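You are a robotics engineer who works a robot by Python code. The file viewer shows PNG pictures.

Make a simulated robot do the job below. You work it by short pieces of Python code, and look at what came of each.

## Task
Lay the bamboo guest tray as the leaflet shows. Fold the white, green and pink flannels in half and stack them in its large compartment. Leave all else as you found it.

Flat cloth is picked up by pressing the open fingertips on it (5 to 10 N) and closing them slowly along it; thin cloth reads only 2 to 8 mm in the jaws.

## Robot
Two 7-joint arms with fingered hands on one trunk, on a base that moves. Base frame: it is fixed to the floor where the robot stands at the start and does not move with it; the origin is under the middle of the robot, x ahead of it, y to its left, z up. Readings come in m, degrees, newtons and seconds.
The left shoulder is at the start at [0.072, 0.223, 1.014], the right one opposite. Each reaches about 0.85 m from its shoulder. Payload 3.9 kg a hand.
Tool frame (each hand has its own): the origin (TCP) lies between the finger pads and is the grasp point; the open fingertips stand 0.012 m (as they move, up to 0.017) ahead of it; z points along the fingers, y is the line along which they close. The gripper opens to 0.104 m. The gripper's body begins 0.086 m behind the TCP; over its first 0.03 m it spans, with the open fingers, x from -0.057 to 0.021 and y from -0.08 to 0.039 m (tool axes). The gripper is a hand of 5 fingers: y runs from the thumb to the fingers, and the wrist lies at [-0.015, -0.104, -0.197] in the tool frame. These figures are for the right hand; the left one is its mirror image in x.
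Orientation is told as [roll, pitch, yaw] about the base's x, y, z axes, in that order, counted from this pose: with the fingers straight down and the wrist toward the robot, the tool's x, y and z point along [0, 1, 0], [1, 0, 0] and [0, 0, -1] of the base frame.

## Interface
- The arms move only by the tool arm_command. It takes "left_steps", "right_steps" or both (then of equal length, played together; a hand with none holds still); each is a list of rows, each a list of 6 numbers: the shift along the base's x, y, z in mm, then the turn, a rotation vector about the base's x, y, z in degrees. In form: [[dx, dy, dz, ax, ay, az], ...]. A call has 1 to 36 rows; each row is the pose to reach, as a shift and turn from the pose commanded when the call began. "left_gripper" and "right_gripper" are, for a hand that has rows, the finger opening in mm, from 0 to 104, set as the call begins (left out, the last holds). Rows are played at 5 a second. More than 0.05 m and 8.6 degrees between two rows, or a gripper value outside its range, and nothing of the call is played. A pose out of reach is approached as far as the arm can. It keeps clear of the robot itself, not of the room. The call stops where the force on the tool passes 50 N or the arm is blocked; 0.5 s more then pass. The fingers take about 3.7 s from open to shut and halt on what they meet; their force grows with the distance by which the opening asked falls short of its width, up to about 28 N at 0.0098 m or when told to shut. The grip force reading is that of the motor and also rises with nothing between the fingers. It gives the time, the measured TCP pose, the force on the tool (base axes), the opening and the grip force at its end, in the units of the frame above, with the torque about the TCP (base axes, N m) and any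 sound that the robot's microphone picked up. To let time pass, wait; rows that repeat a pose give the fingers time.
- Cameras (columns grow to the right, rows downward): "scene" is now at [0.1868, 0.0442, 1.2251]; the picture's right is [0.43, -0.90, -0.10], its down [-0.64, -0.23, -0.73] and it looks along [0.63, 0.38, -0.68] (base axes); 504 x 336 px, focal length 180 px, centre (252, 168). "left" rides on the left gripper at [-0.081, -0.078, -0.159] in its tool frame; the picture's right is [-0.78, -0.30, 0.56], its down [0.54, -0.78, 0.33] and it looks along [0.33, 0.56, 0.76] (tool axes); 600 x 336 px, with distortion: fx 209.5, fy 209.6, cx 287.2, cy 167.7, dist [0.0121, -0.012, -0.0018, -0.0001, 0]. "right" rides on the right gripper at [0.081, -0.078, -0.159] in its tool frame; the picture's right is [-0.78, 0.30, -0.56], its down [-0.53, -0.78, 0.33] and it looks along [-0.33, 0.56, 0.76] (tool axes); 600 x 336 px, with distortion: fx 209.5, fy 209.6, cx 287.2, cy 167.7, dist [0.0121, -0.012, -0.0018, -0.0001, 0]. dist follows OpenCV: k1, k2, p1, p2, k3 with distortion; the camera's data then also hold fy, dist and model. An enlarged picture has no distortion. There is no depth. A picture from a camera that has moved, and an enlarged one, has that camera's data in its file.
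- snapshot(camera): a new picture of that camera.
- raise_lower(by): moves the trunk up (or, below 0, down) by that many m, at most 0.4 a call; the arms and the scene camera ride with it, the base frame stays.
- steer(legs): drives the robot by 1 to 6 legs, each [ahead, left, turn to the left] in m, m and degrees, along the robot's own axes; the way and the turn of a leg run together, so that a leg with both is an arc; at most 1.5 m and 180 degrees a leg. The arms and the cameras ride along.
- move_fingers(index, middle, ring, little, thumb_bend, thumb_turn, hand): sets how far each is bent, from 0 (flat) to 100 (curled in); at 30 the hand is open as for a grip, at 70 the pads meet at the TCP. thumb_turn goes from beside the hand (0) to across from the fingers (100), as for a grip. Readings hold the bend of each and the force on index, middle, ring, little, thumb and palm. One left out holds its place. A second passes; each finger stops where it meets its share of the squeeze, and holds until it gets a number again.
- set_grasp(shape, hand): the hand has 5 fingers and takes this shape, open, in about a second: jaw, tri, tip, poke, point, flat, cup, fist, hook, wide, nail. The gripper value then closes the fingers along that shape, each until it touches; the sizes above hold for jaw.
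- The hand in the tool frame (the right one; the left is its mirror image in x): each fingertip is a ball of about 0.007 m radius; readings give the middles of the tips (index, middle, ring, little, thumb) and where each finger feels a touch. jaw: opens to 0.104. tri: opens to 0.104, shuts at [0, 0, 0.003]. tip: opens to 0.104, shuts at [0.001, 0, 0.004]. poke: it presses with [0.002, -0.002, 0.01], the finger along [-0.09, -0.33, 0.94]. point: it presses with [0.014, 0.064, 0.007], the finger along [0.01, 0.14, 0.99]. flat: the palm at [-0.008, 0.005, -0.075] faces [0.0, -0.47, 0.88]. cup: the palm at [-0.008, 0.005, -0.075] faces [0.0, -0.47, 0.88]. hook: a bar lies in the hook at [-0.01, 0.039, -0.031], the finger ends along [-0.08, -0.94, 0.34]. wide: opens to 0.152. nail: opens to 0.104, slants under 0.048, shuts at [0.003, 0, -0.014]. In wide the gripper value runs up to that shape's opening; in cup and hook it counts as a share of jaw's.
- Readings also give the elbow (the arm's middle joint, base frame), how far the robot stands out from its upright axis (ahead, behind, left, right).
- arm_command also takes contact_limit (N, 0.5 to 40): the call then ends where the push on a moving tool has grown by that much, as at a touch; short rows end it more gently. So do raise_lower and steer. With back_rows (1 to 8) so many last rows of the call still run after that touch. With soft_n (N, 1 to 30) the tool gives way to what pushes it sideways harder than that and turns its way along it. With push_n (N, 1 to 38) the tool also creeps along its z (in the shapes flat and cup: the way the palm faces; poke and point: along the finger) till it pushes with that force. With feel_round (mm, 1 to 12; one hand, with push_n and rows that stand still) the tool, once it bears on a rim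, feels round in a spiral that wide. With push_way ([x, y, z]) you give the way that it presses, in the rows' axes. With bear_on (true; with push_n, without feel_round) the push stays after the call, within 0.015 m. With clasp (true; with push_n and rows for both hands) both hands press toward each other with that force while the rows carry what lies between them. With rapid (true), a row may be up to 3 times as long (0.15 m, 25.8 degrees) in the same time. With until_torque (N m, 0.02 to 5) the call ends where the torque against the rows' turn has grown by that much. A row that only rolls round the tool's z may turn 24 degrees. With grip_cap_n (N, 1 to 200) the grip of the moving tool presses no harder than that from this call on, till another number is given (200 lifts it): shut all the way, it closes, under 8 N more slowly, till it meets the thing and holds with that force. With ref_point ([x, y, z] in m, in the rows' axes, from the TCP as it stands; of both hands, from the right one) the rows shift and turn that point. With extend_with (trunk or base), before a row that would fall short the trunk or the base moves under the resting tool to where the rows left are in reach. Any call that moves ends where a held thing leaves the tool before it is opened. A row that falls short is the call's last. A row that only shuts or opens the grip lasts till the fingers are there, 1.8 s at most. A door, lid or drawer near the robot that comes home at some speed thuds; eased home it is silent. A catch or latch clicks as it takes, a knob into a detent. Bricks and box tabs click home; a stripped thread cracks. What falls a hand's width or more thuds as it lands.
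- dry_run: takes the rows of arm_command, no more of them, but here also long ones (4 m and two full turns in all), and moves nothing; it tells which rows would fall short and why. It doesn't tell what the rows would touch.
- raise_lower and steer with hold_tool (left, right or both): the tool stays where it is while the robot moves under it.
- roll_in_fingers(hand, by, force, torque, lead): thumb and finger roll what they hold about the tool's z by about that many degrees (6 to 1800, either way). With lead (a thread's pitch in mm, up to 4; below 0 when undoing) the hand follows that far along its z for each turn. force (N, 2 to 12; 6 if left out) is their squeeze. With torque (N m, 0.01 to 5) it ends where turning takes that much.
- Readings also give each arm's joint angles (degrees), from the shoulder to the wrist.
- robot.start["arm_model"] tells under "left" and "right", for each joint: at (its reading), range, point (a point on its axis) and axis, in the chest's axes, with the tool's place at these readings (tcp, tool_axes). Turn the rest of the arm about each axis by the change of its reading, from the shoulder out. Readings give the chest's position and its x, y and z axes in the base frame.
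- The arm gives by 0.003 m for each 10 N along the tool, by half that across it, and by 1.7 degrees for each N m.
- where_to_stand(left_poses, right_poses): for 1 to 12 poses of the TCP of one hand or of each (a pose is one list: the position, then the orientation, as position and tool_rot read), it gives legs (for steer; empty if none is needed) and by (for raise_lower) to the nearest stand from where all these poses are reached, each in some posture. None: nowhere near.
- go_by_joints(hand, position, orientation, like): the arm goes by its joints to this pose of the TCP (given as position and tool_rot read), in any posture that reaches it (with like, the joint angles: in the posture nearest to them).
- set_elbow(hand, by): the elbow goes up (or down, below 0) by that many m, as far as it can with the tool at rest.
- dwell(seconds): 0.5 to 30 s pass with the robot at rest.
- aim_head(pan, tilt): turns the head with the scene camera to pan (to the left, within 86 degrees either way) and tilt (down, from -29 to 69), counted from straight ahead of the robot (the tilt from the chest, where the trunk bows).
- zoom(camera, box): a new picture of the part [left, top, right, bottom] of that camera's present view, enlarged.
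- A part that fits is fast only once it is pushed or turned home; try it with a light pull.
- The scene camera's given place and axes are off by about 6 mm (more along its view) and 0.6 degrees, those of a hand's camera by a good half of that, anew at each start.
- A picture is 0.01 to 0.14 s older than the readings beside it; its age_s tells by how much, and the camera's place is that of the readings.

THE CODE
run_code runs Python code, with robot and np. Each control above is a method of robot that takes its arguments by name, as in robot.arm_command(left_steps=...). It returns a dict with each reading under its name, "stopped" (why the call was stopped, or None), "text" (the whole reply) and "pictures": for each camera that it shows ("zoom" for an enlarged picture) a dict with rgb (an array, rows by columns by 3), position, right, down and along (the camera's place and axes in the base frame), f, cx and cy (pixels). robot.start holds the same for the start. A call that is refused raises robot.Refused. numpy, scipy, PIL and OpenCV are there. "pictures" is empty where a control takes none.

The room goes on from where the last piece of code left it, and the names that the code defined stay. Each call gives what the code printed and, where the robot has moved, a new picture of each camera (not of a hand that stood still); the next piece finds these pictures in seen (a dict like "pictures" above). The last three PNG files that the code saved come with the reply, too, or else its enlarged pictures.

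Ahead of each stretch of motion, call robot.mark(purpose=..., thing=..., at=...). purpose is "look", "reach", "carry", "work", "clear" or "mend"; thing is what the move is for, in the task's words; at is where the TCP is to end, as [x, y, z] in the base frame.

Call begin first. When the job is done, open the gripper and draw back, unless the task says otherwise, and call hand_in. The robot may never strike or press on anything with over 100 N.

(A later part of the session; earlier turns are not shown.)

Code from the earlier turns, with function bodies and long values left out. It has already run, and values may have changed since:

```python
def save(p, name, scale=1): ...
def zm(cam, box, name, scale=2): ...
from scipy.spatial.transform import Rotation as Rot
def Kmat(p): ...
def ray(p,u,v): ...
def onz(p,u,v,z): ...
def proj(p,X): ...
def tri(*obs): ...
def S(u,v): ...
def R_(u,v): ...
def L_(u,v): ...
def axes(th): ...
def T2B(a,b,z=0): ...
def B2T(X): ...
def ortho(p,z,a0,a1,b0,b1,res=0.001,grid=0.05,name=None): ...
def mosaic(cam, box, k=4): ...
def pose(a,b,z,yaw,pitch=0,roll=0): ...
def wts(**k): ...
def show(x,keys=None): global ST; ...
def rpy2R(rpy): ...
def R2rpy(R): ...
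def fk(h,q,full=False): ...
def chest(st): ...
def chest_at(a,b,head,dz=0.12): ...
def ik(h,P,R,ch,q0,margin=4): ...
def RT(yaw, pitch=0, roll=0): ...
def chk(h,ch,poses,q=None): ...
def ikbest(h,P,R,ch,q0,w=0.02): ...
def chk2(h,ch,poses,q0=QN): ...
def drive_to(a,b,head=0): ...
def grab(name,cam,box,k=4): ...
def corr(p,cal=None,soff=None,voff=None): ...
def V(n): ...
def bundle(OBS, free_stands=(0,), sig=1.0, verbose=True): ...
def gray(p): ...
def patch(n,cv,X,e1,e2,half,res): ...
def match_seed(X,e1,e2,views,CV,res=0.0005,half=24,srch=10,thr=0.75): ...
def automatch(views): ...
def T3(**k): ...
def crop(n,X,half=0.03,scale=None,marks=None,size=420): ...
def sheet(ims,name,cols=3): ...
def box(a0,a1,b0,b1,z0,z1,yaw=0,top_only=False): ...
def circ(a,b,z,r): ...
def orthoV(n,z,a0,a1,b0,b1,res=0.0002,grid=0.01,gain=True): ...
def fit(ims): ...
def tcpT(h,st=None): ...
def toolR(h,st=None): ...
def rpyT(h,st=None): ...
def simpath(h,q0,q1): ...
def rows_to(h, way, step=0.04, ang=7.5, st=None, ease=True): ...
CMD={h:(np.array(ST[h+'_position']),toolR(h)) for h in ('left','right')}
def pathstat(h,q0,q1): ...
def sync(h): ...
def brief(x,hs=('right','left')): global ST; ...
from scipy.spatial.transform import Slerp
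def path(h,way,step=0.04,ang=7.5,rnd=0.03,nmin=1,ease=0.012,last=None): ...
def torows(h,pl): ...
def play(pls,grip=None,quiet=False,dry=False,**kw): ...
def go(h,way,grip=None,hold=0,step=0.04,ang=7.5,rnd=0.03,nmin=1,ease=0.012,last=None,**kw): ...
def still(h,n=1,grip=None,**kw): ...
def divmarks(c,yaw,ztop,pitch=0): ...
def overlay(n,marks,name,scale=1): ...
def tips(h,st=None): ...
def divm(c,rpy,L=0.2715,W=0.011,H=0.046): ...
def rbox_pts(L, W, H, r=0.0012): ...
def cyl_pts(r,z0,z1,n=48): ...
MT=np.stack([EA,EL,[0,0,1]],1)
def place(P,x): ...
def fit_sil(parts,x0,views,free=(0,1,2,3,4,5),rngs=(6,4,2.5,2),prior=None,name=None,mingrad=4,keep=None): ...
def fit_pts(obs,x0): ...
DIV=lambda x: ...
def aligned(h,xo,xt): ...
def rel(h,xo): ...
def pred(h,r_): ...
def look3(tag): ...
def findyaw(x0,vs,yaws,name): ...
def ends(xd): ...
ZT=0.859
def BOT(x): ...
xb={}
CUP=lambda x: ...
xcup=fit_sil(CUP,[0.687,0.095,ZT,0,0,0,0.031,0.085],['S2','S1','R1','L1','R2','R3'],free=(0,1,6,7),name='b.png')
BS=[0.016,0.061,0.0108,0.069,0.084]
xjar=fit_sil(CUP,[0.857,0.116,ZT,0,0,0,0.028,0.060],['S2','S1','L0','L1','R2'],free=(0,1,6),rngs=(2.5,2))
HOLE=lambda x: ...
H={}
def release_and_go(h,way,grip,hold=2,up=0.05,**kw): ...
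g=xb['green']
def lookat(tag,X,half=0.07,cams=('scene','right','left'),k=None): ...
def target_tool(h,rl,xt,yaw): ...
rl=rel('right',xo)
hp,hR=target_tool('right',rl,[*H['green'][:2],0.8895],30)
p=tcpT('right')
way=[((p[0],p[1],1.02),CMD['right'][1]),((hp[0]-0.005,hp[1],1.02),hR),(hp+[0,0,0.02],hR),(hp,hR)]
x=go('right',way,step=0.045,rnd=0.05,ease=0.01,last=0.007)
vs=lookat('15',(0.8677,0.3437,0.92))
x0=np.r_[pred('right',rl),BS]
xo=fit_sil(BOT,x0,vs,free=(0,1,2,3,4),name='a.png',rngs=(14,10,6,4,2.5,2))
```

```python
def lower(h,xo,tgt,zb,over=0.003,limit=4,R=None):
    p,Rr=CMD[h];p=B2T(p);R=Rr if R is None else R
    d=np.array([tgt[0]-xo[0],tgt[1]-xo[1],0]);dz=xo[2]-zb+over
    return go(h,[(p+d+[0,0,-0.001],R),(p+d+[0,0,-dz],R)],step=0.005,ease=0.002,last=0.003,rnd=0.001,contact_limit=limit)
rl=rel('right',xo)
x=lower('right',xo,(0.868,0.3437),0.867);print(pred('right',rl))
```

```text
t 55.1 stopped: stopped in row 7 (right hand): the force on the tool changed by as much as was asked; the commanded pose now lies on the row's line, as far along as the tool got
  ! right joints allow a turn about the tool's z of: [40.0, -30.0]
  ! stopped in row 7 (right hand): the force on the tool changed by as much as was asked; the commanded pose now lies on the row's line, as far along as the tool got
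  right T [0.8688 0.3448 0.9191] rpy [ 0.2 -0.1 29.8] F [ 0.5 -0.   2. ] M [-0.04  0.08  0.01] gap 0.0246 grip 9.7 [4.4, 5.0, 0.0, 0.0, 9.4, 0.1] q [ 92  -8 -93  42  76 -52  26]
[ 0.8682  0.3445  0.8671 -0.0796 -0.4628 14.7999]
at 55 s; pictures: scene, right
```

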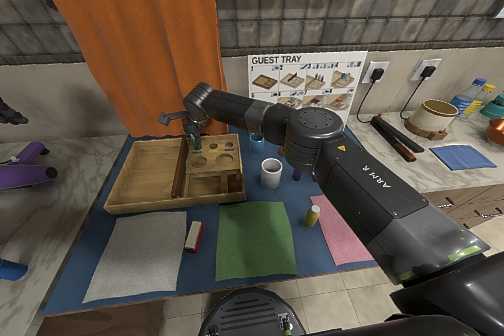

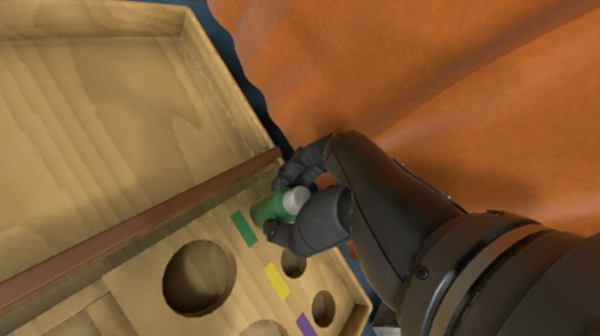

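```python
robot.mark(purpose='clear',thing='green bottle',at=T2B(0.868,0.344,0.99).tolist())
x=still('right',1,grip=44,quiet=True)
g=xb['yellow']
robot.mark(purpose='reach',thing='yellow bottle',at=T2B(g[0],g[1],ZT+0.053).tolist())
pl=release_and_go('right',[((g[0],g[1],1.0),RT(75)),((g[0],g[1],ZT+0.053),RT(75))],60,hold=0,up=0.085,step=0.045,rnd=0.035,ease=0.012,last=0.008)
d=robot.dry_run(right_steps=torows('right',pl));print(len(pl),d['text'])
if 'every row is in reach' in d['text']:
    x=play({'right':pl},{'right':56});print(x['right_fingertips'])
```

```text
t 57.5 stopped: None
  ! right joints allow a turn about the tool's z of: [40.0, -30.0]
19 every row is in reach
right fingertips at the last pose, as now bent (base frame): [[0.458, 0.263, 0.908], [0.475, 0.266, 0.908], [0.497, 0.234, 0.967], [0.51, 0.234, 0.974], [0.477, 0.207, 0.909]]
t 62.3 stopped: None
  ! right joints allow a turn about the tool's z of: [20.0, -190.0]
  right T [0.5276 0.0123 0.9124] rpy [-0.  -0.3 74.8] F [ 0.3 -0.   0.1] M [-0.01  0.06  0.02] gap 0.0542 grip 0.1 [0.0, 0.0, 0.0, 0.1, 0.1, 0.0] q [ 82  81 -87 136  98 -51 -25]
[[0.0093, 0.0353, 0.0038], [-0.0093, 0.0347, 0.0039], [-0.0253, -0.0065, -0.055], [-0.037, -0.0095, -0.0618], [0.0001, -0.0359, 0.0036]]
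at 62 s; pictures: scene, right
```

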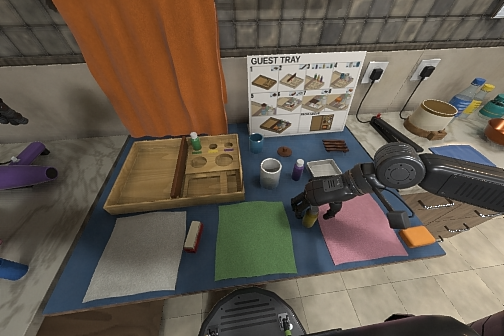

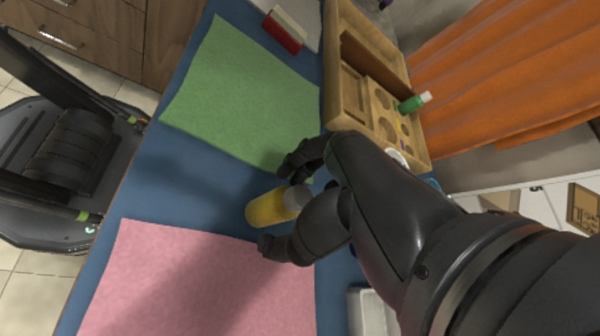

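```python
def settle(h):
    x=robot.snapshot(camera='scene')
    return x
x=robot.snapshot(camera='scene');print(list(x.keys()))
def gripat(h,p,R,grip=0,cap=10,n=3):
    sync(h);pl=[(T2B(*p),R)]*n
    return play({h:pl},{h:grip},grip_cap_n=cap)
robot.mark(purpose='carry',thing='yellow bottle',at=T2B(0.8675,0.2838,0.92).tolist())
x=gripat('right',(g[0],g[1],ZT+0.053),RT(75));print(x['right_fingertips'])
vs=lookat('16',(g[0],g[1],0.90),cams=('scene','right'))
xo=fit_sil(BOT,g,vs,free=(0,1,3,4),name='a.png',rngs=(14,10,6,4,2.5,2))
rl=rel('right',xo);print(rl[0])
```

```text
['stopped', 'text', 'taken', 'pictures']
t 63.3 stopped: None
  ! right joints allow a turn about the tool's z of: [20.0, -190.0]
  right T [0.5288 0.0153 0.9123] rpy [ 0.   0.2 75.3] F [-0.  -0.5  0.4] M [0.01 0.02 0.01] gap 0.03 grip 0.1 [0.1, 0.1, 0.1, 0.0, 0.4, 0.0] q [ 82  80 -87 136  98 -52 -25]
[[0.0088, 0.0206, 0.0043], [-0.0086, 0.0232, 0.0032], [-0.0253, -0.0065, -0.055], [-0.037, -0.0095, -0.0618], [-0.0005, -0.0234, 0.0033]]
fit [0.5288 0.0146 0.859 ] [-0.67 -0.12  0.  ] [0.016  0.061  0.0108 0.069  0.084 ] n 166 inl 134 med 0.50
[-0.0001 -0.0004  0.0533]
at 63 s; pictures: scene, right, a.png
```

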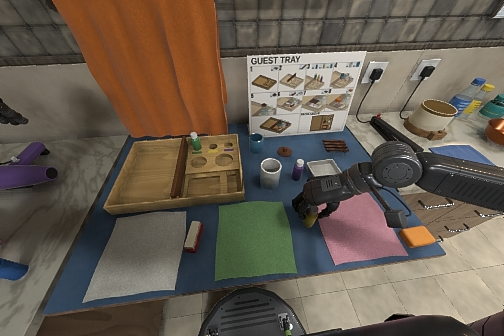

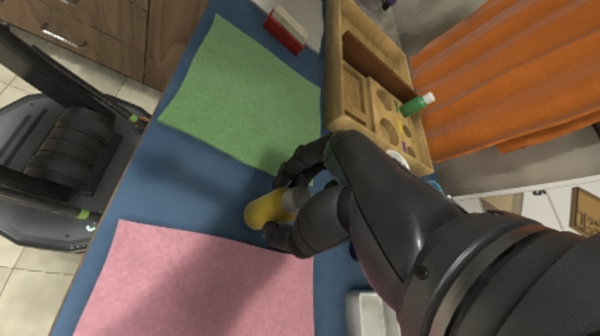

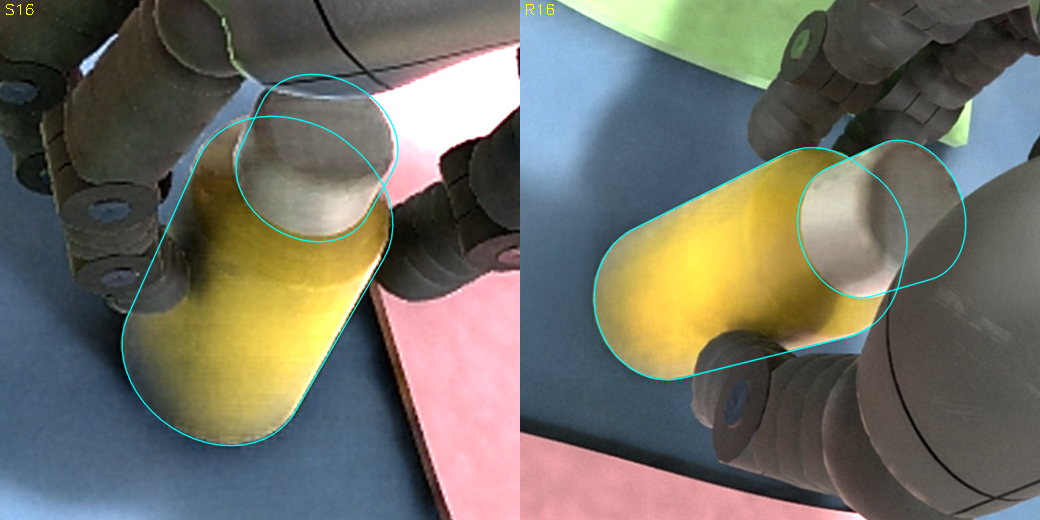

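```python
def carry_round(h,rl,hole,yaw,zc=1.02,hold=0,zh=0.8895,via=[]):
    hp,hR=target_tool(h,rl,[hole[0],hole[1],zh],yaw);p=tcpT(h)
    way=[((p[0],p[1],zc),CMD[h][1])]+via+[((hp[0]-0.003,hp[1],zc),hR),(hp+[0,0,0.02],hR),(hp,hR)]
    pl=[CMD[h]]*hold+path(h,way,step=0.045,rnd=0.04,ease=0.01,last=0.007)
    d=robot.dry_run(**{h+'_steps':torows(h,pl)})
    if 'every row is in reach' not in d['text']: print(d['text']);raise RuntimeError('reach')
    x=play({h:pl});print(x[h+'_fingertips']);return x
x=carry_round('right',rl,H['yellow'],25,hold=2)
vs=lookat('17',(0.8675,0.2838,0.92));x0=np.r_[pred('right',rl),BS];print(x0)
xo=fit_sil(BOT,x0,vs,free=(0,1,2,3,4),name='a.png',rngs=(14,10,6,4,2.5,2))
```

```text
t 68.7 stopped: None
  ! right joints allow a turn about the tool's z of: [60.0, -50.0]
  right T [0.8676 0.2842 0.9422] rpy [ 0.3 -0.3 25.3] F [-0.1  0.  -0.5] M [-0.01  0.02 -0.01] gap 0.023 grip 10.2 [6.4, 3.8, 0.1, 0.0, 9.7, 0.0] q [ 95   4 -94  57  73 -55  35]
[[0.0098, 0.019, 0.0034], [-0.0092, 0.0196, 0.0033], [-0.0255, -0.0046, -0.0662], [-0.037, -0.0057, -0.0703], [0.0, -0.0195, 0.0035]]
[  0.8673   0.2842   0.8889  -0.108    0.0478 -50.0001   0.016    0.061    0.0108   0.069    0.084 ]
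fit [0.8683 0.283  0.8891] [ -0.57  -2.21 -50.  ] [0.016  0.061  0.0108 0.069  0.084 ] n 255 inl 219 med 0.30
at 69 s; pictures: scene, right, a.png
```

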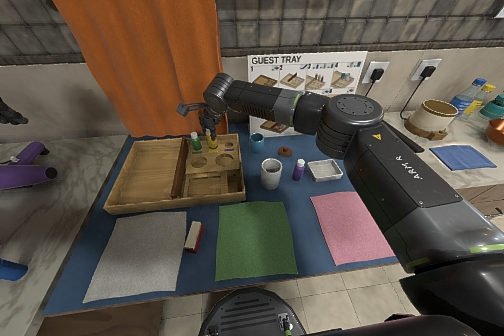

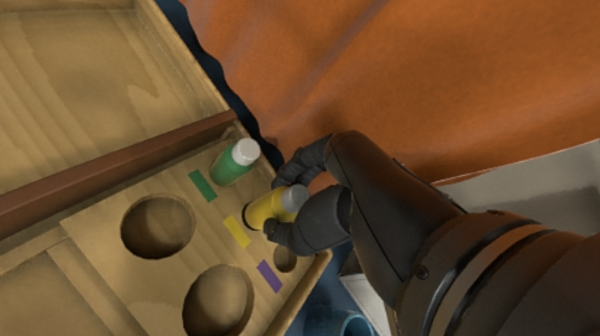

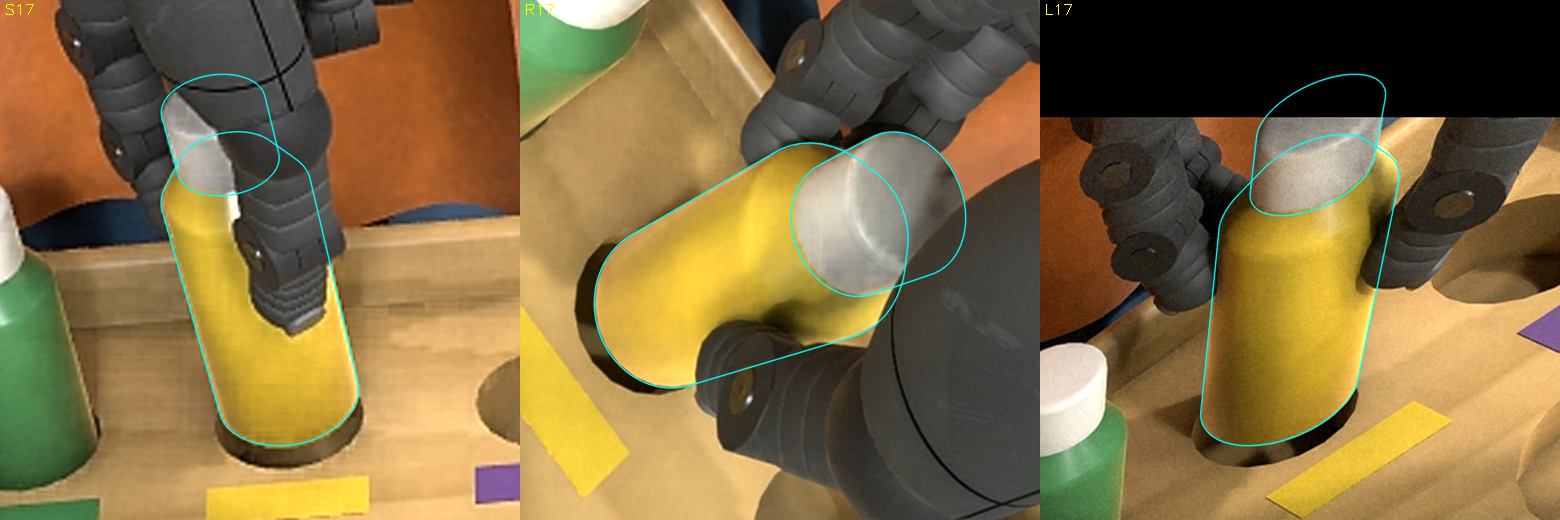

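```python
def insert(h,xo,tgt,zb,yaw=None,over=0.003,limit=4,dz0=0.001,step=0.005):
    sync(h) if False else None
    p1,R1=aligned(h,xo,[tgt[0],tgt[1],xo[2]-dz0,0,0,xo[5] if yaw is None else yaw])
    ang=np.degrees(np.linalg.norm(Rot.from_matrix(R1@CMD[h][1].T).as_rotvec()));n=1+int(ang>1.0)+int(ang>3)
    p0,R0_=CMD[h];sl=Slerp([0,1],Rot.from_matrix([R0_,R1]))
    pl=[(p0+(T2B(*p1)-p0)*(i+1)/n,sl((i+1)/n).as_matrix()) for i in range(n)]
    D=xo[2]-dz0-zb+over;zs=[0.001,0.003];
    while zs[-1]<D: zs.append(min(D,zs[-1]+(step if D-zs[-1]>0.009 else 0.003)))
    pl+=[(T2B(*(p1-[0,0,z_])),R1) for z_ in zs]
    x=play({h:pl},contact_limit=limit)
    return x
rl=rel('right',xo)
x=insert('right',xo,H['yellow'][:2]+[0.0003,0],0.867);print(pred('right',rl))
```

```text
t 70.9 stopped: None
  ! right joints allow a turn about the tool's z of: [60.0, -50.0]
  right T [0.8677 0.283  0.9197] rpy [ 2.4 -0.3 25.3] F [ 0.2 -0.3  2.7] M [-0.02  0.05  0.01] gap 0.023 grip 10.4 [6.6, 3.8, 0.0, 0.1, 10.5, 0.0] q [ 92   4 -93  57  72 -53  35]
[  0.8676   0.2836   0.8666  -0.0324  -0.1795 -50.0002]
at 71 s; pictures: scene, right
```

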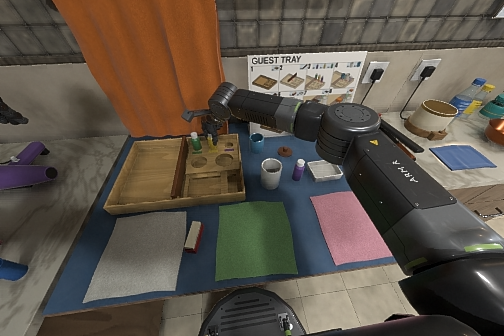

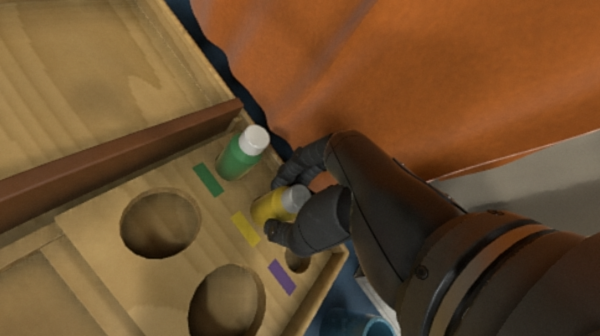

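```python
def goto_pick(h,p,R,open_,up=0.085,zc=1.0,via=[]):
    pl=release_and_go(h,via+[((p[0],p[1],zc),R),(p,R)],open_,hold=0,up=up,step=0.045,rnd=0.035,ease=0.012,last=0.007)
    d=robot.dry_run(**{h+'_steps':torows(h,pl)})
    if 'every row is in reach' not in d['text']: print(d['text']);raise RuntimeError('reach')
    x=play({h:pl},{h:open_});print(x[h+'_fingertips']);return x
robot.mark(purpose='clear',thing='yellow bottle',at=T2B(0.868,0.284,0.99).tolist())
x=still('right',1,grip=44,quiet=True)
g=xb['purple']
robot.mark(purpose='reach',thing='purple bottle',at=T2B(g[0],g[1],ZT+0.053).tolist())
x=goto_pick('right',(g[0],g[1],ZT+0.053),RT(20),52)
```

```text
t 72.5 stopped: None
  ! right joints allow a turn about the tool's z of: [60.0, -50.0]
t 76.8 stopped: None
  ! right joints allow a turn about the tool's z of: [130.0, -200.0]
  right T [ 0.6934 -0.0002  0.9121] rpy [ 0.   0.  20.3] F [0.3 0.1 0.1] M [-0.02  0.04  0.01] gap 0.0507 grip 0.1 [0.0, 0.0, 0.0, 0.1, 0.0, 0.0] q [ 94  63 -98 120  60 -55  47]
[[0.0091, 0.0332, 0.0038], [-0.0089, 0.0331, 0.0039], [-0.0246, -0.0073, -0.0541], [-0.0359, -0.0075, -0.0617], [-0.0004, -0.0342, 0.0028]]
at 77 s; pictures: scene, right
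```

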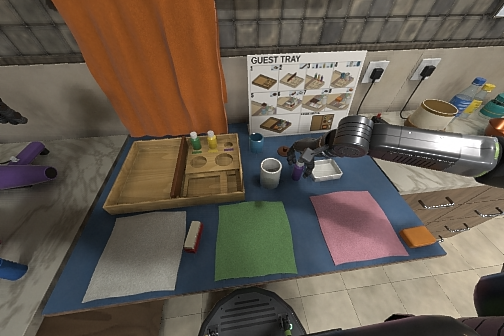

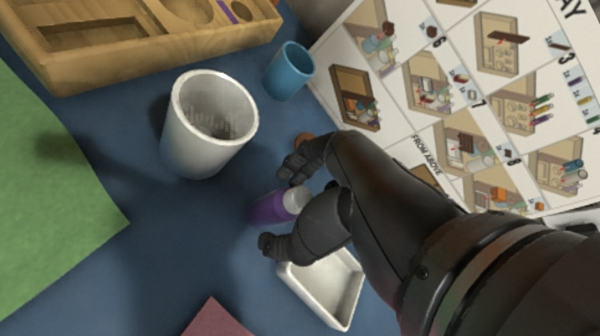

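```python
grab('R18','right',[150,20,350,190],4)
robot.mark(purpose='carry',thing='purple bottle',at=T2B(0.8673,0.224,0.92).tolist())
x=still('right',2,grip=0,grip_cap_n=10);print(x['right_fingertips'])
assert x['right_grasp_force']>5
vs=lookat('19',(g[0],g[1],0.90),cams=('scene','right'))
xo=fit_sil(BOT,g,vs,free=(0,1,3,4),rngs=(14,10,6,4,2.5,2),prior=[.002,.002,1,1,1,1,1,1,1,1,1])
rl=rel('right',xo);print(rl[0])
x=carry_round('right',rl,H['purple'],22)
vs=lookat('20',(0.8673,0.224,0.92));x0=np.r_[pred('right',rl),BS];print(x0)
xo=fit_sil(BOT,x0,vs,free=(0,1,2,3,4),name='a.png',rngs=(14,10,6,4,2.5,2))
```

```text
t 79.0 stopped: None
  ! right joints allow a turn about the tool's z of: [130.0, -200.0]
  right T [ 0.6934 -0.0002  0.9117] rpy [ 0.   0.  20.3] F [ 0.4 -0.2  0.1] M [0.01 0.06 0.03] gap 0.0234 grip 10.0 [5.4, 4.8, 0.0, 0.0, 10.1, 0.0] q [ 94  63 -98 120  60 -55  47]
[[0.0091, 0.0161, 0.0047], [-0.0082, 0.0191, 0.0042], [-0.0245, -0.0069, -0.0633], [-0.0361, -0.0068, -0.0683], [-0.0003, -0.0208, 0.0029]]
fit [ 0.6937 -0.0017  0.859 ] [-0.44 -0.93  0.  ] [0.016  0.061  0.0108 0.069  0.084 ] n 137 inl 114 med 0.30
[-0.0015 -0.0002  0.0527]
t 83.0 stopped: None
  ! right joints allow a turn about the tool's z of: [80.0, -60.0]
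  right T [0.868  0.226  0.9417] rpy [ 0.6  0.8 22.1] F [ 0.3 -0.1 -0.6] M [0.01 0.04 0.02] gap 0.0234 grip 9.8 [5.7, 4.4, 0.1, 0.0, 9.9, 0.1] q [ 95  12 -94  64  72 -56  37]
[[0.0091, 0.0161, 0.0047], [-0.0082, 0.0191, 0.0042], [-0.0254, -0.0036, -0.0664], [-0.0372, -0.0059, -0.0702], [0.0008, -0.0225, 0.0034]]
[ 0.8675  0.2247  0.889  -0.1565  0.0323  1.7936  0.016   0.061   0.0108  0.069   0.084 ]
fit [0.8671 0.2249 0.8885] [-0.34  0.24  1.79] [0.016  0.061  0.0108 0.069  0.084 ] n 148 inl 117 med 0.35
at 83 s; pictures: scene, right, a.png
```

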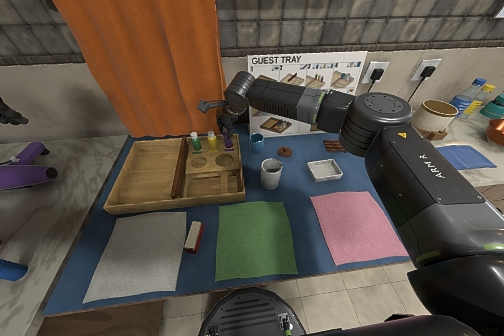

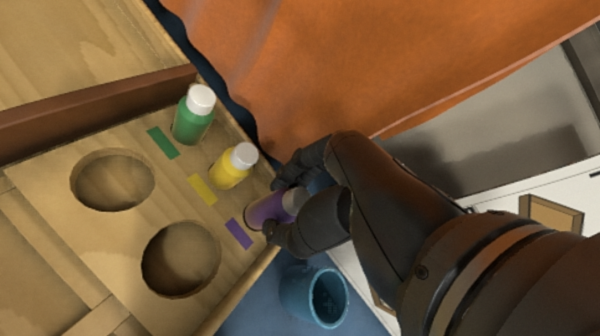

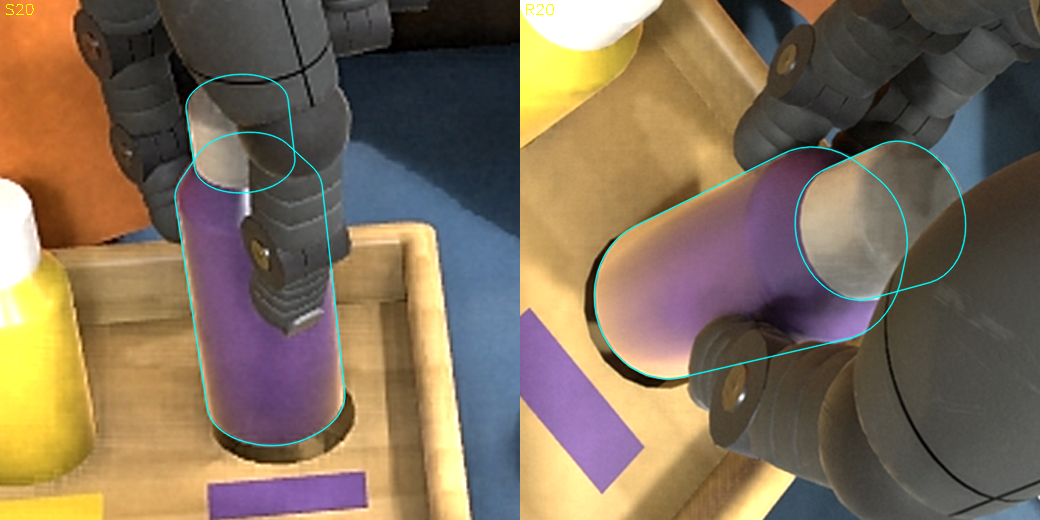

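```python
rl=rel('right',xo)
x=insert('right',xo,H['purple'][:2]+[0.0003,0],0.867);pz=pred('right',rl);print(pz)
assert pz[2]<0.869
robot.mark(purpose='clear',thing='purple bottle',at=T2B(0.868,0.224,0.99).tolist())
x=still('right',1,grip=44,quiet=True)
robot.mark(purpose='reach',thing='blue jar',at=T2B(xjar[0],xjar[1],ZT+0.052).tolist())
p=tcpT('right')
pl=release_and_go('right',[((xjar[0]-0.004,xjar[1],1.0),RT(85)),((xjar[0],xjar[1],0.96),RT(85)),((xjar[0],xjar[1],ZT+0.052),RT(85))],76,hold=0,up=0.085,step=0.045,rnd=0.03,ease=0.012,last=0.006)
play({'right':pl},dry=True)
```

```text
t 84.9 stopped: None
  ! right joints allow a turn about the tool's z of: [80.0, -60.0]
  right T [0.8674 0.225  0.9196] rpy [ 1.   0.6 22.1] F [0.1 0.  1.5] M [0.   0.05 0.01] gap 0.0222 grip 10.1 [5.2, 4.5, 0.1, 0.0, 9.9, 0.0] q [ 93  12 -94  65  70 -54  38]
[0.8665 0.2244 0.8664 0.1038 0.1897 1.7904]
t 86.7 stopped: None
  ! right joints allow a turn about the tool's z of: [80.0, -60.0]
17 rows: every row is in reach
right fingertips at the last pose, as now bent (base frame): [[0.708, 0.494, 0.907], [0.724, 0.501, 0.907], [0.752, 0.474, 0.967], [0.764, 0.476, 0.974], [0.736, 0.442, 0.908]]
at 87 s; pictures: scene, right
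```

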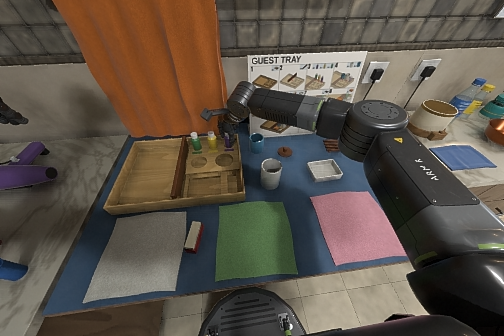

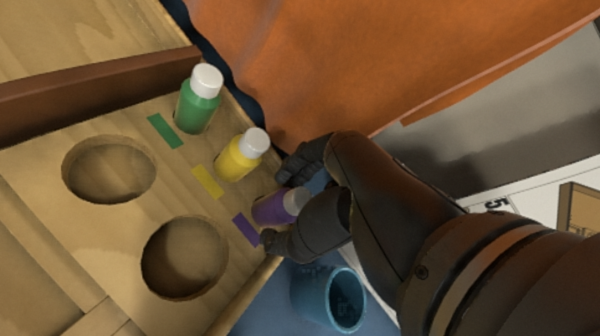

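```python
p=B2T(CMD['right'][0])
pl=path('right',[(p+[0,0,0.05],CMD['right'][1]),((0.845,0.20,1.0),RT(40)),((xjar[0]-0.008,xjar[1],0.99),RT(85)),((xjar[0],xjar[1],0.95),RT(85)),((xjar[0],xjar[1],ZT+0.052),RT(85))],step=0.045,rnd=0.02,ease=0.012,last=0.006)
d=robot.dry_run(right_steps=torows('right',pl));assert 'every row is in reach' in d['text']
x=play({'right':pl},{'right':74});print(x['right_fingertips'])
vs=lookat('21',(xjar[0],xjar[1],0.90),cams=('scene','right'))
fit_sil(CUP,xjar,vs,free=(0,1),rngs=(4,2.5,2),name='a.png');
```

```text
t 90.3 stopped: None
  ! right joints allow a turn about the tool's z of: [170.0, -10.0]
  right T [0.8571 0.1163 0.9111] rpy [ 0.   0.  85.1] F [ 0.2 -0.1  0.2] M [-0.01  0.04  0.02] gap 0.0772 grip 0.0 [0.0, 0.0, 0.0, 0.1, 0.0, 0.1] q [ 86  16 -77  38 111 -75 -68]
[[0.0093, 0.0433, 0.0049], [-0.0095, 0.0442, 0.0046], [-0.0248, -0.0077, -0.055], [-0.0361, -0.0083, -0.0616], [0.0006, -0.046, 0.003]]
fit [0.8588 0.1158 0.859 ] [0. 0. 0.] [0.0278 0.06  ] n 174 inl 159 med 0.26
at 90 s; pictures: scene, right, a.png
```

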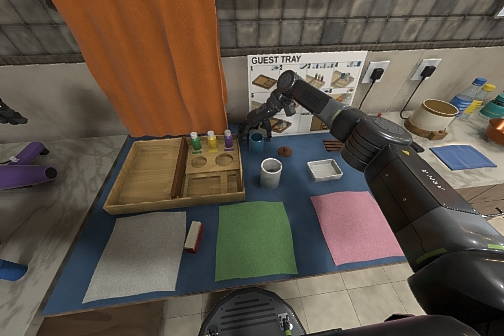

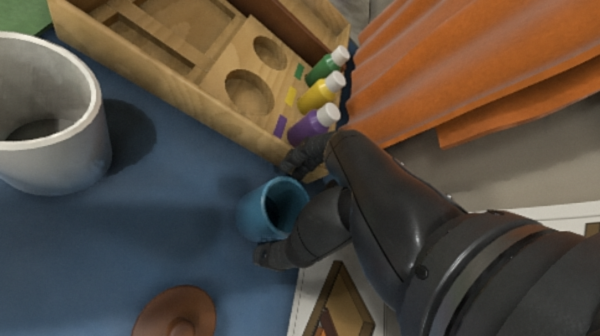

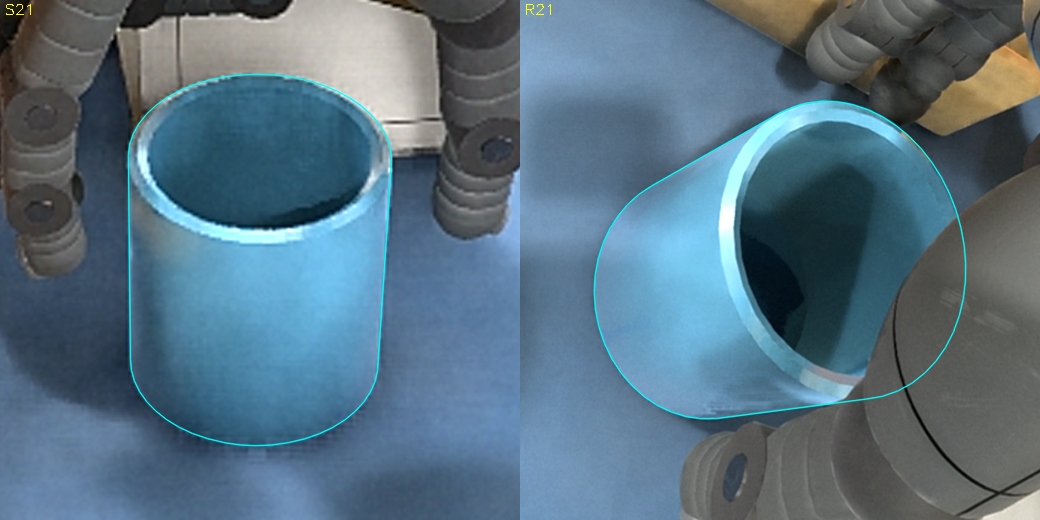

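```python
xjar[:2]=(0.8587,0.1158)
robot.mark(purpose='carry',thing='blue jar',at=T2B(0.7897,0.334,0.919).tolist())
def nudge_grip(h,p,n=5,cap=10,grip=0):
    d=np.array(p)-tcpT(h);q,R=CMD[h]
    return play({h:[(q+T2B(*d),R)]*n},{h:grip},grip_cap_n=cap)
x=nudge_grip('right',(xjar[0],xjar[1],ZT+0.052),n=6,cap=12);print(x['right_fingertips'])
vs=lookat('22',(xjar[0],xjar[1],0.90),cams=('scene','right'))
xo=fit_sil(CUP,xjar,vs,free=(0,1,3,4),rngs=(10,6,4,2.5,2),prior=[.002,.002,1,1,1,1,1,1],name='a.png')
rl=rel('right',xo);print(rl[0])
```

```text
t 92.0 stopped: None
  ! right joints allow a turn about the tool's z of: [170.0, -10.0]
  right T [0.859  0.1163 0.9107] rpy [ 0.   0.  85.1] F [ 0.1 -0.4 -0.3] M [0.05 0.03 0.01] gap 0.0495 grip 12.4 [2.3, 1.5, 0.1, 0.0, 4.1, 0.0] q [ 86  16 -76  37 111 -76 -69]
[[0.009, 0.0302, 0.0038], [-0.009, 0.0296, 0.0037], [-0.0247, -0.007, -0.0563], [-0.0361, -0.0083, -0.0616], [0.0005, -0.0365, 0.0029]]
fit [0.8584 0.1138 0.859 ] [-0.03 -0.11  0.  ] [0.0278 0.06  ] n 159 inl 134 med 0.25
[ 0.0004 -0.0025  0.0517]
at 92 s; pictures: scene, right, a.png
```

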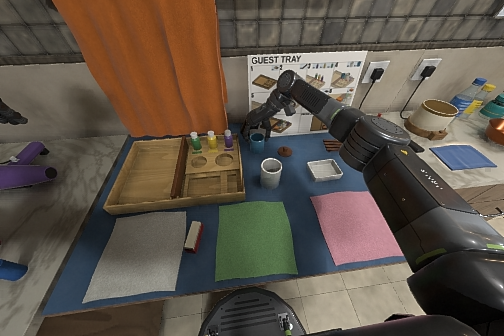

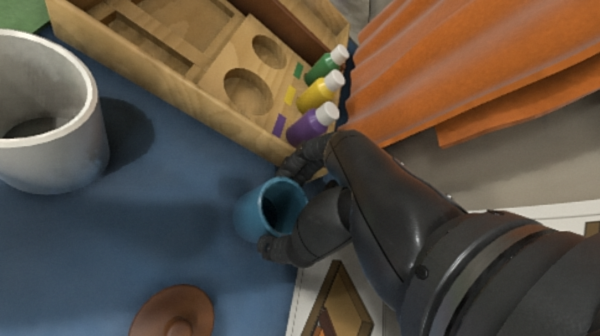

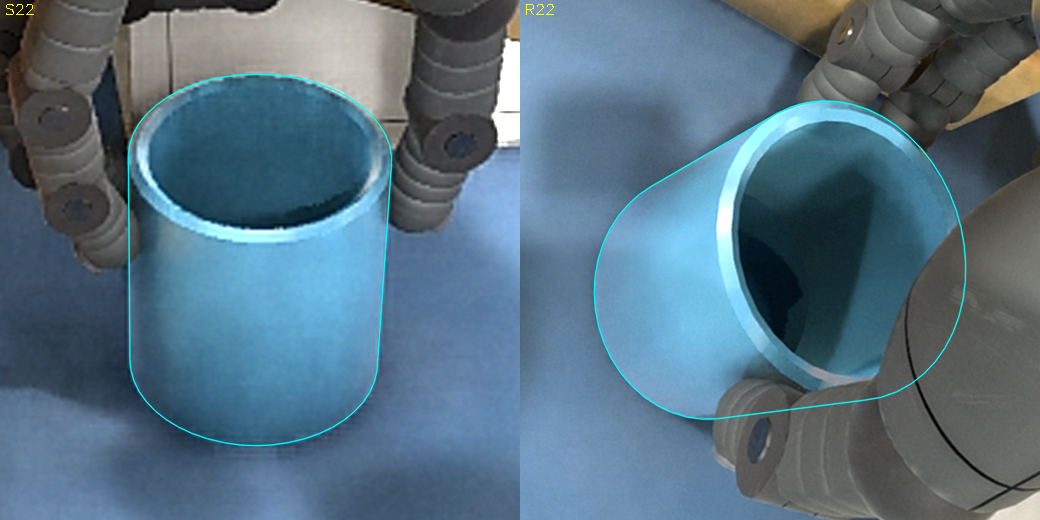

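```python
x=carry_round('right',rl,H['jar'],72,zc=1.015,hold=1,via=[((0.80,0.19,1.015),RT(78))])
vs=lookat('23',(0.7897,0.334,0.91));x0=np.r_[pred('right',rl),xjar[6:]];print(x0)
xo=fit_sil(CUP,x0,vs,free=(0,1,2,3,4),name='a.png',rngs=(10,6,4,2.5,2))
```

```text
t 95.5 stopped: None
  ! right joints allow a turn about the tool's z of: [110.0, -30.0]
  right T [0.7905 0.3374 0.9411] rpy [ 0.2  0.2 72.3] F [ 0.2 -0.1 -1.1] M [0.02 0.04 0.02] gap 0.0464 grip 12.4 [6.5, 5.5, 0.1, 0.0, 12.1, 0.0] q [ 90   3 -84  58  96 -58 -21]
[[0.0092, 0.0287, 0.0037], [-0.0085, 0.0288, 0.0028], [-0.0249, -0.0048, -0.0656], [-0.0374, -0.0053, -0.0705], [0.0004, -0.0345, 0.0028]]
[  0.7891   0.335    0.8894  -0.2129   0.1034 -12.8003   0.0278   0.06  ]
fit [0.7887 0.3354 0.8893] [  0.1    0.54 -12.8 ] [0.0278 0.06  ] n 305 inl 266 med 0.39
at 95 s; pictures: scene, right, a.png
```

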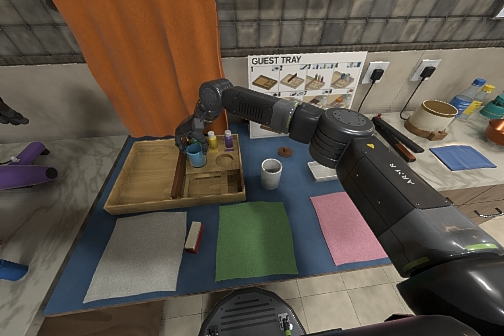

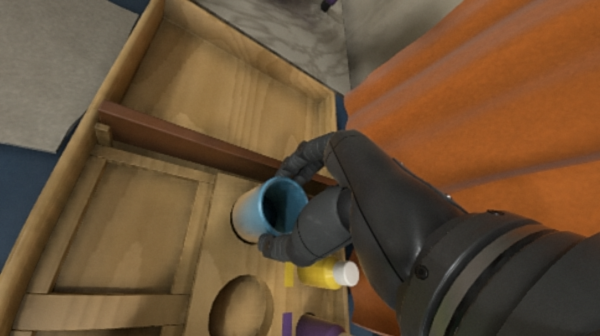

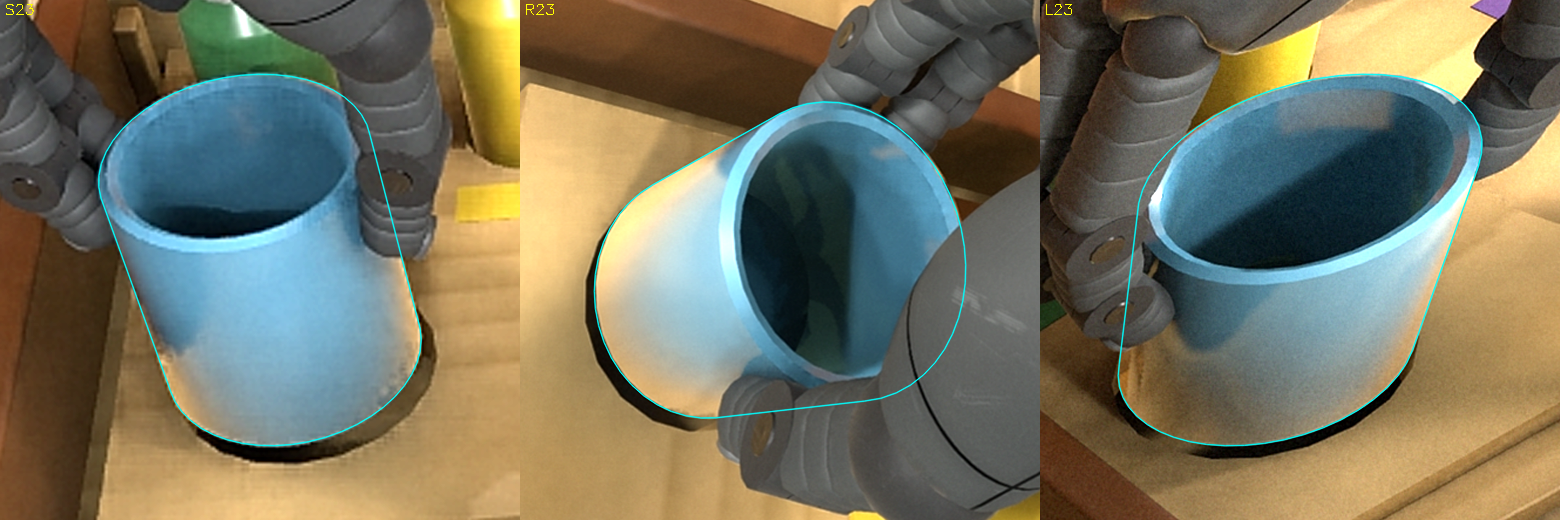

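```python
rl=rel('right',xo)
x=insert('right',xo,H['jar'][:2]+[0.0003,0],0.867);pz=pred('right',rl);print(pz)
assert pz[2]<0.869
robot.mark(purpose='clear',thing='blue jar',at=T2B(0.79,0.336,0.99).tolist())
x=still('right',1,grip=61,quiet=True)
robot.mark(purpose='reach',thing='white cup',at=T2B(xcup[0],xcup[1],ZT+0.076).tolist())
p=B2T(CMD['right'][0])
pl=path('right',[(p+[0,0,0.075],CMD['right'][1]),((xcup[0],xcup[1]+0.002,0.995),RT(60)),((xcup[0],xcup[1]+0.002,ZT+0.076),RT(60))],step=0.045,rnd=0.03,ease=0.014,last=0.007)
d=robot.dry_run(right_steps=torows('right',pl));assert 'every row is in reach' in d['text']
x=play({'right':pl},{'right':82});print(x['right_fingertips'])
vs=lookat('24',(xcup[0],xcup[1],0.91),cams=('scene','right'))
xc=fit_sil(CUP,xcup,vs,free=(0,1),rngs=(4,2.5,2),name='a.png');
```

```text
t 98.1 stopped: stopped in row 9 (right hand): the force on the tool changed by as much as was asked; the commanded pose now lies on the row's line, as far along as the tool got
  ! right joints allow a turn about the tool's z of: [110.0, -30.0]
  ! stopped in row 9 (right hand): the force on the tool changed by as much as was asked; the commanded pose now lies on the row's line, as far along as the tool got
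  right T [0.7918 0.3355 0.9184] rpy [-0.3  0.2 72.3] F [ 0.3 -0.5  1.2] M [0.   0.01 0.01] gap 0.0468 grip 12.0 [6.5, 5.5, 0.1, 0.2, 12.3, 0.0] q [ 88   3 -86  58  96 -55 -22]
[  0.7904   0.3333   0.8666   0.0619   0.042  -12.7988]
t 99.6 stopped: None
  ! right joints allow a turn about the tool's z of: [110.0, -30.0]
t 102.7 stopped: None
  ! right joints allow a turn about the tool's z of: [160.0, -170.0]
  right T [0.6862 0.0974 0.9348] rpy [-0.1  0.2 59.9] F [-0.1  0.   0.2] M [-0.02  0.01  0.  ] gap 0.0815 grip 0.0 [0.1, 0.1, 0.0, 0.0, 0.0, 0.0] q [ 89  51 -87 111  87 -54   0]
[[0.0091, 0.0475, 0.0043], [-0.0095, 0.0481, 0.0043], [-0.0253, -0.0063, -0.0548], [-0.0357, -0.008, -0.0619], [0.0011, -0.0494, 0.0037]]
fit [0.6872 0.0952 0.859 ] [0. 0. 0.] [0.0319 0.0847] n 207 inl 198 med 0.34
at 103 s; pictures: scene, right, a.png
```

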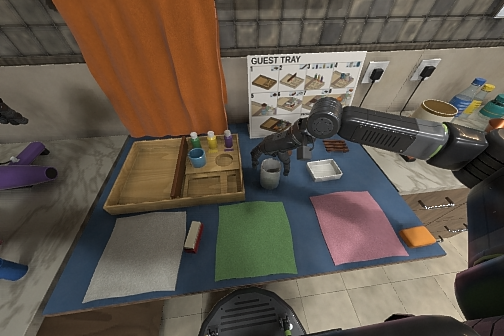

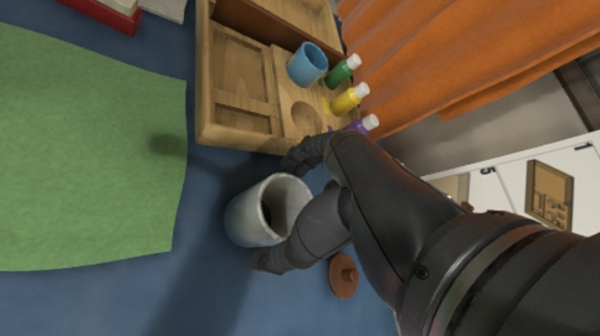

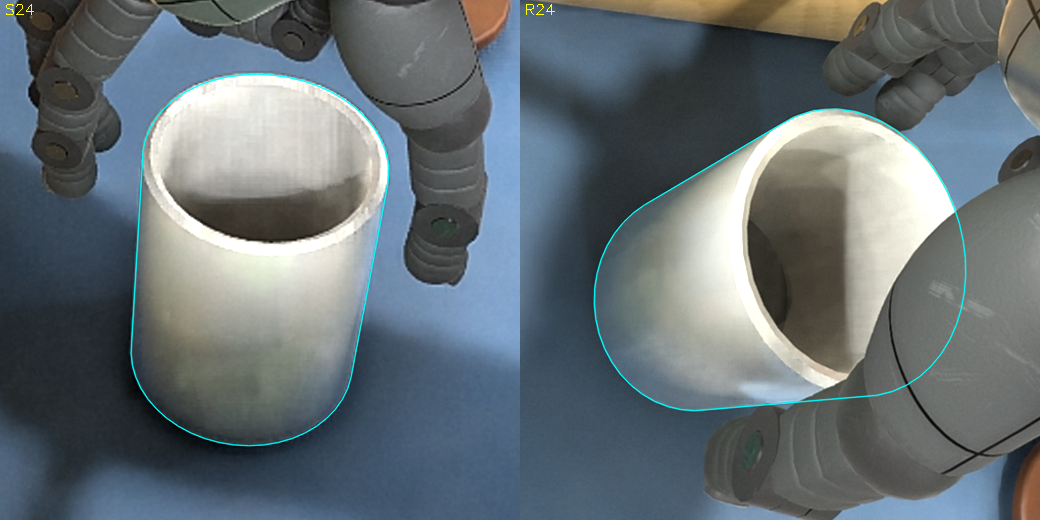

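```python
robot.mark(purpose='carry',thing='white cup',at=T2B(0.7895,0.246,0.943).tolist())
x=nudge_grip('right',(0.6884,0.0974,ZT+0.076),n=6,cap=13);print(x['right_fingertips'])
vs=lookat('25',(xcup[0],xcup[1],0.91),cams=('scene','right'))
xo=fit_sil(CUP,xcup,vs,free=(0,1,3,4),rngs=(10,6,4,2.5,2),prior=[.002,.002,1,1,1,1,1,1])
rl=rel('right',xo);print(rl[0])
x=carry_round('right',rl,H['cup'],72,zc=1.005,hold=1)
vs=lookat('26',(0.7895,0.244,0.92));x0=np.r_[pred('right',rl),xcup[6:]];print(x0)
xo=fit_sil(CUP,x0,vs,free=(0,1,2,3,4),name='a.png',rngs=(10,6,4,2.5,2))
```

```text
t 105.2 stopped: None
  ! right joints allow a turn about the tool's z of: [160.0, -170.0]
  right T [0.6892 0.0973 0.9348] rpy [-0.2  0.2 59.9] F [-0.6 -0.6  0.1] M [-0.05  0.02  0.  ] gap 0.0554 grip 13.1 [6.5, 5.8, 0.0, 0.0, 13.3, 0.0] q [ 89  51 -87 110  88 -54  -1]
[[0.0091, 0.034, 0.0042], [-0.0087, 0.0341, 0.004], [-0.0244, -0.006, -0.0639], [-0.0375, -0.006, -0.0699], [0.0003, -0.0384, 0.0032]]
fit [0.6877 0.0958 0.859 ] [-0.33  0.44  0.  ] [0.0319 0.0847] n 195 inl 179 med 0.22
[ 0.0009 -0.0018  0.0758]
t 108.1 stopped: None
  ! right joints allow a turn about the tool's z of: [150.0, -50.0]
  right T [0.7907 0.2456 0.965 ] rpy [-0.6 -0.1 71.8] F [-0.   0.1 -1.2] M [-0.02  0.01  0.  ] gap 0.055 grip 12.6 [6.7, 5.5, 0.0, 0.0, 12.0, 0.0] q [ 92  18 -84  71  99 -59 -22]
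[[0.0091, 0.034, 0.0042], [-0.0086, 0.0332, 0.0047], [-0.0246, -0.0054, -0.065], [-0.0374, -0.0058, -0.0702], [0.0003, -0.0384, 0.0032]]
[ 0.7901  0.2441  0.8892 -0.2719 -0.0611 11.9005  0.0319  0.0847]
fit [0.7902 0.244  0.8882] [-1.19 -1.65 11.9 ] [0.0319 0.0847] n 317 inl 283 med 0.27
at 108 s; pictures: scene, right, a.png
```

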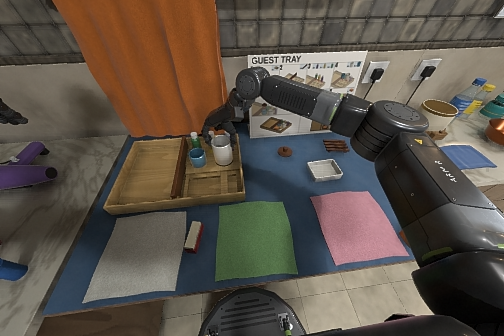

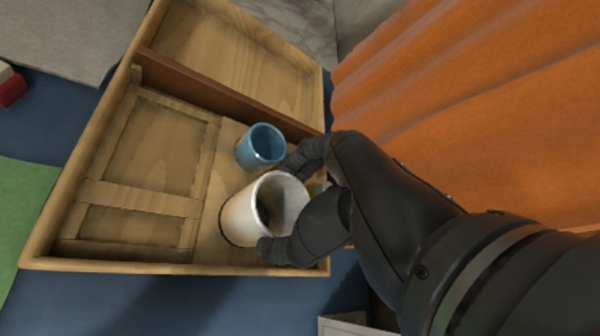

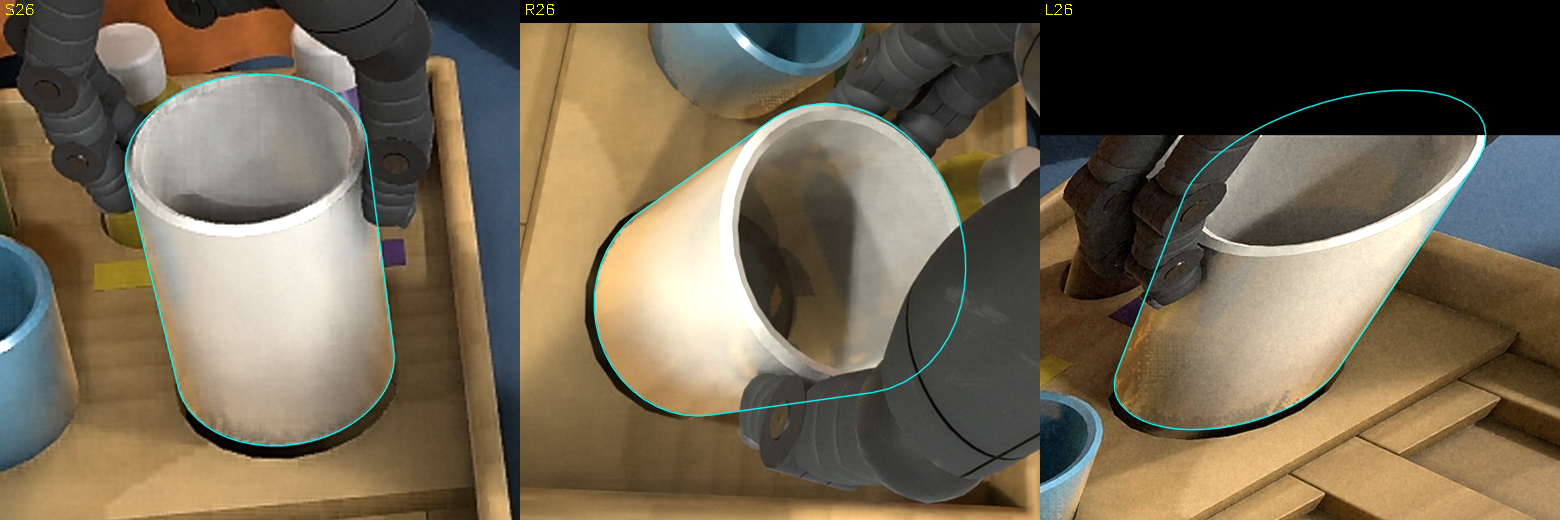

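```python
rl=rel('right',xo)
x=insert('right',xo,H['cup'][:2]+[0.0002,0],0.867,dz0=0.0005);pz=pred('right',rl);print(pz)
LID=lambda x:[cyl_pts(x[6],x[7],x[8]),cyl_pts(x[9],x[8],x[10])]
xlid=fit_sil(LID,[0.8195,0.009,ZT,0,0,0,0.028,0.006,0.012,0.008,0.029],['S2','S1','L0','R2','R4','R13'],free=(0,1,6,7,8,9,10),name='a.png',prior=[1,1,1,1,1,1,.003,.003,.003,.003,.003])
```

```text
t 110.7 stopped: stopped in row 9 (right hand): the force on the tool changed by as much as was asked; the commanded pose now lies on the row's line, as far along as the tool got
  ! right joints allow a turn about the tool's z of: [150.0, -40.0]
  ! stopped in row 9 (right hand): the force on the tool changed by as much as was asked; the commanded pose now lies on the row's line, as far along as the tool got
  right T [0.7924 0.2457 0.9436] rpy [ 1.5 -0.6 71.8] F [ 0.2 -0.4 -0.5] M [-0.03  0.04  0.02] gap 0.055 grip 12.8 [6.6, 5.4, 0.0, 0.0, 12.1, 0.0] q [ 89  17 -83  69 100 -59 -24]
[ 0.7894  0.2456  0.8668  0.3001 -0.0828 11.8909]
fit [0.8197 0.0086 0.859 ] [0. 0. 0.] [0.0287 0.0069 0.0112 0.0083 0.03  ] n 299 inl 285 med 0.28
at 111 s; pictures: scene, right, a.png
```

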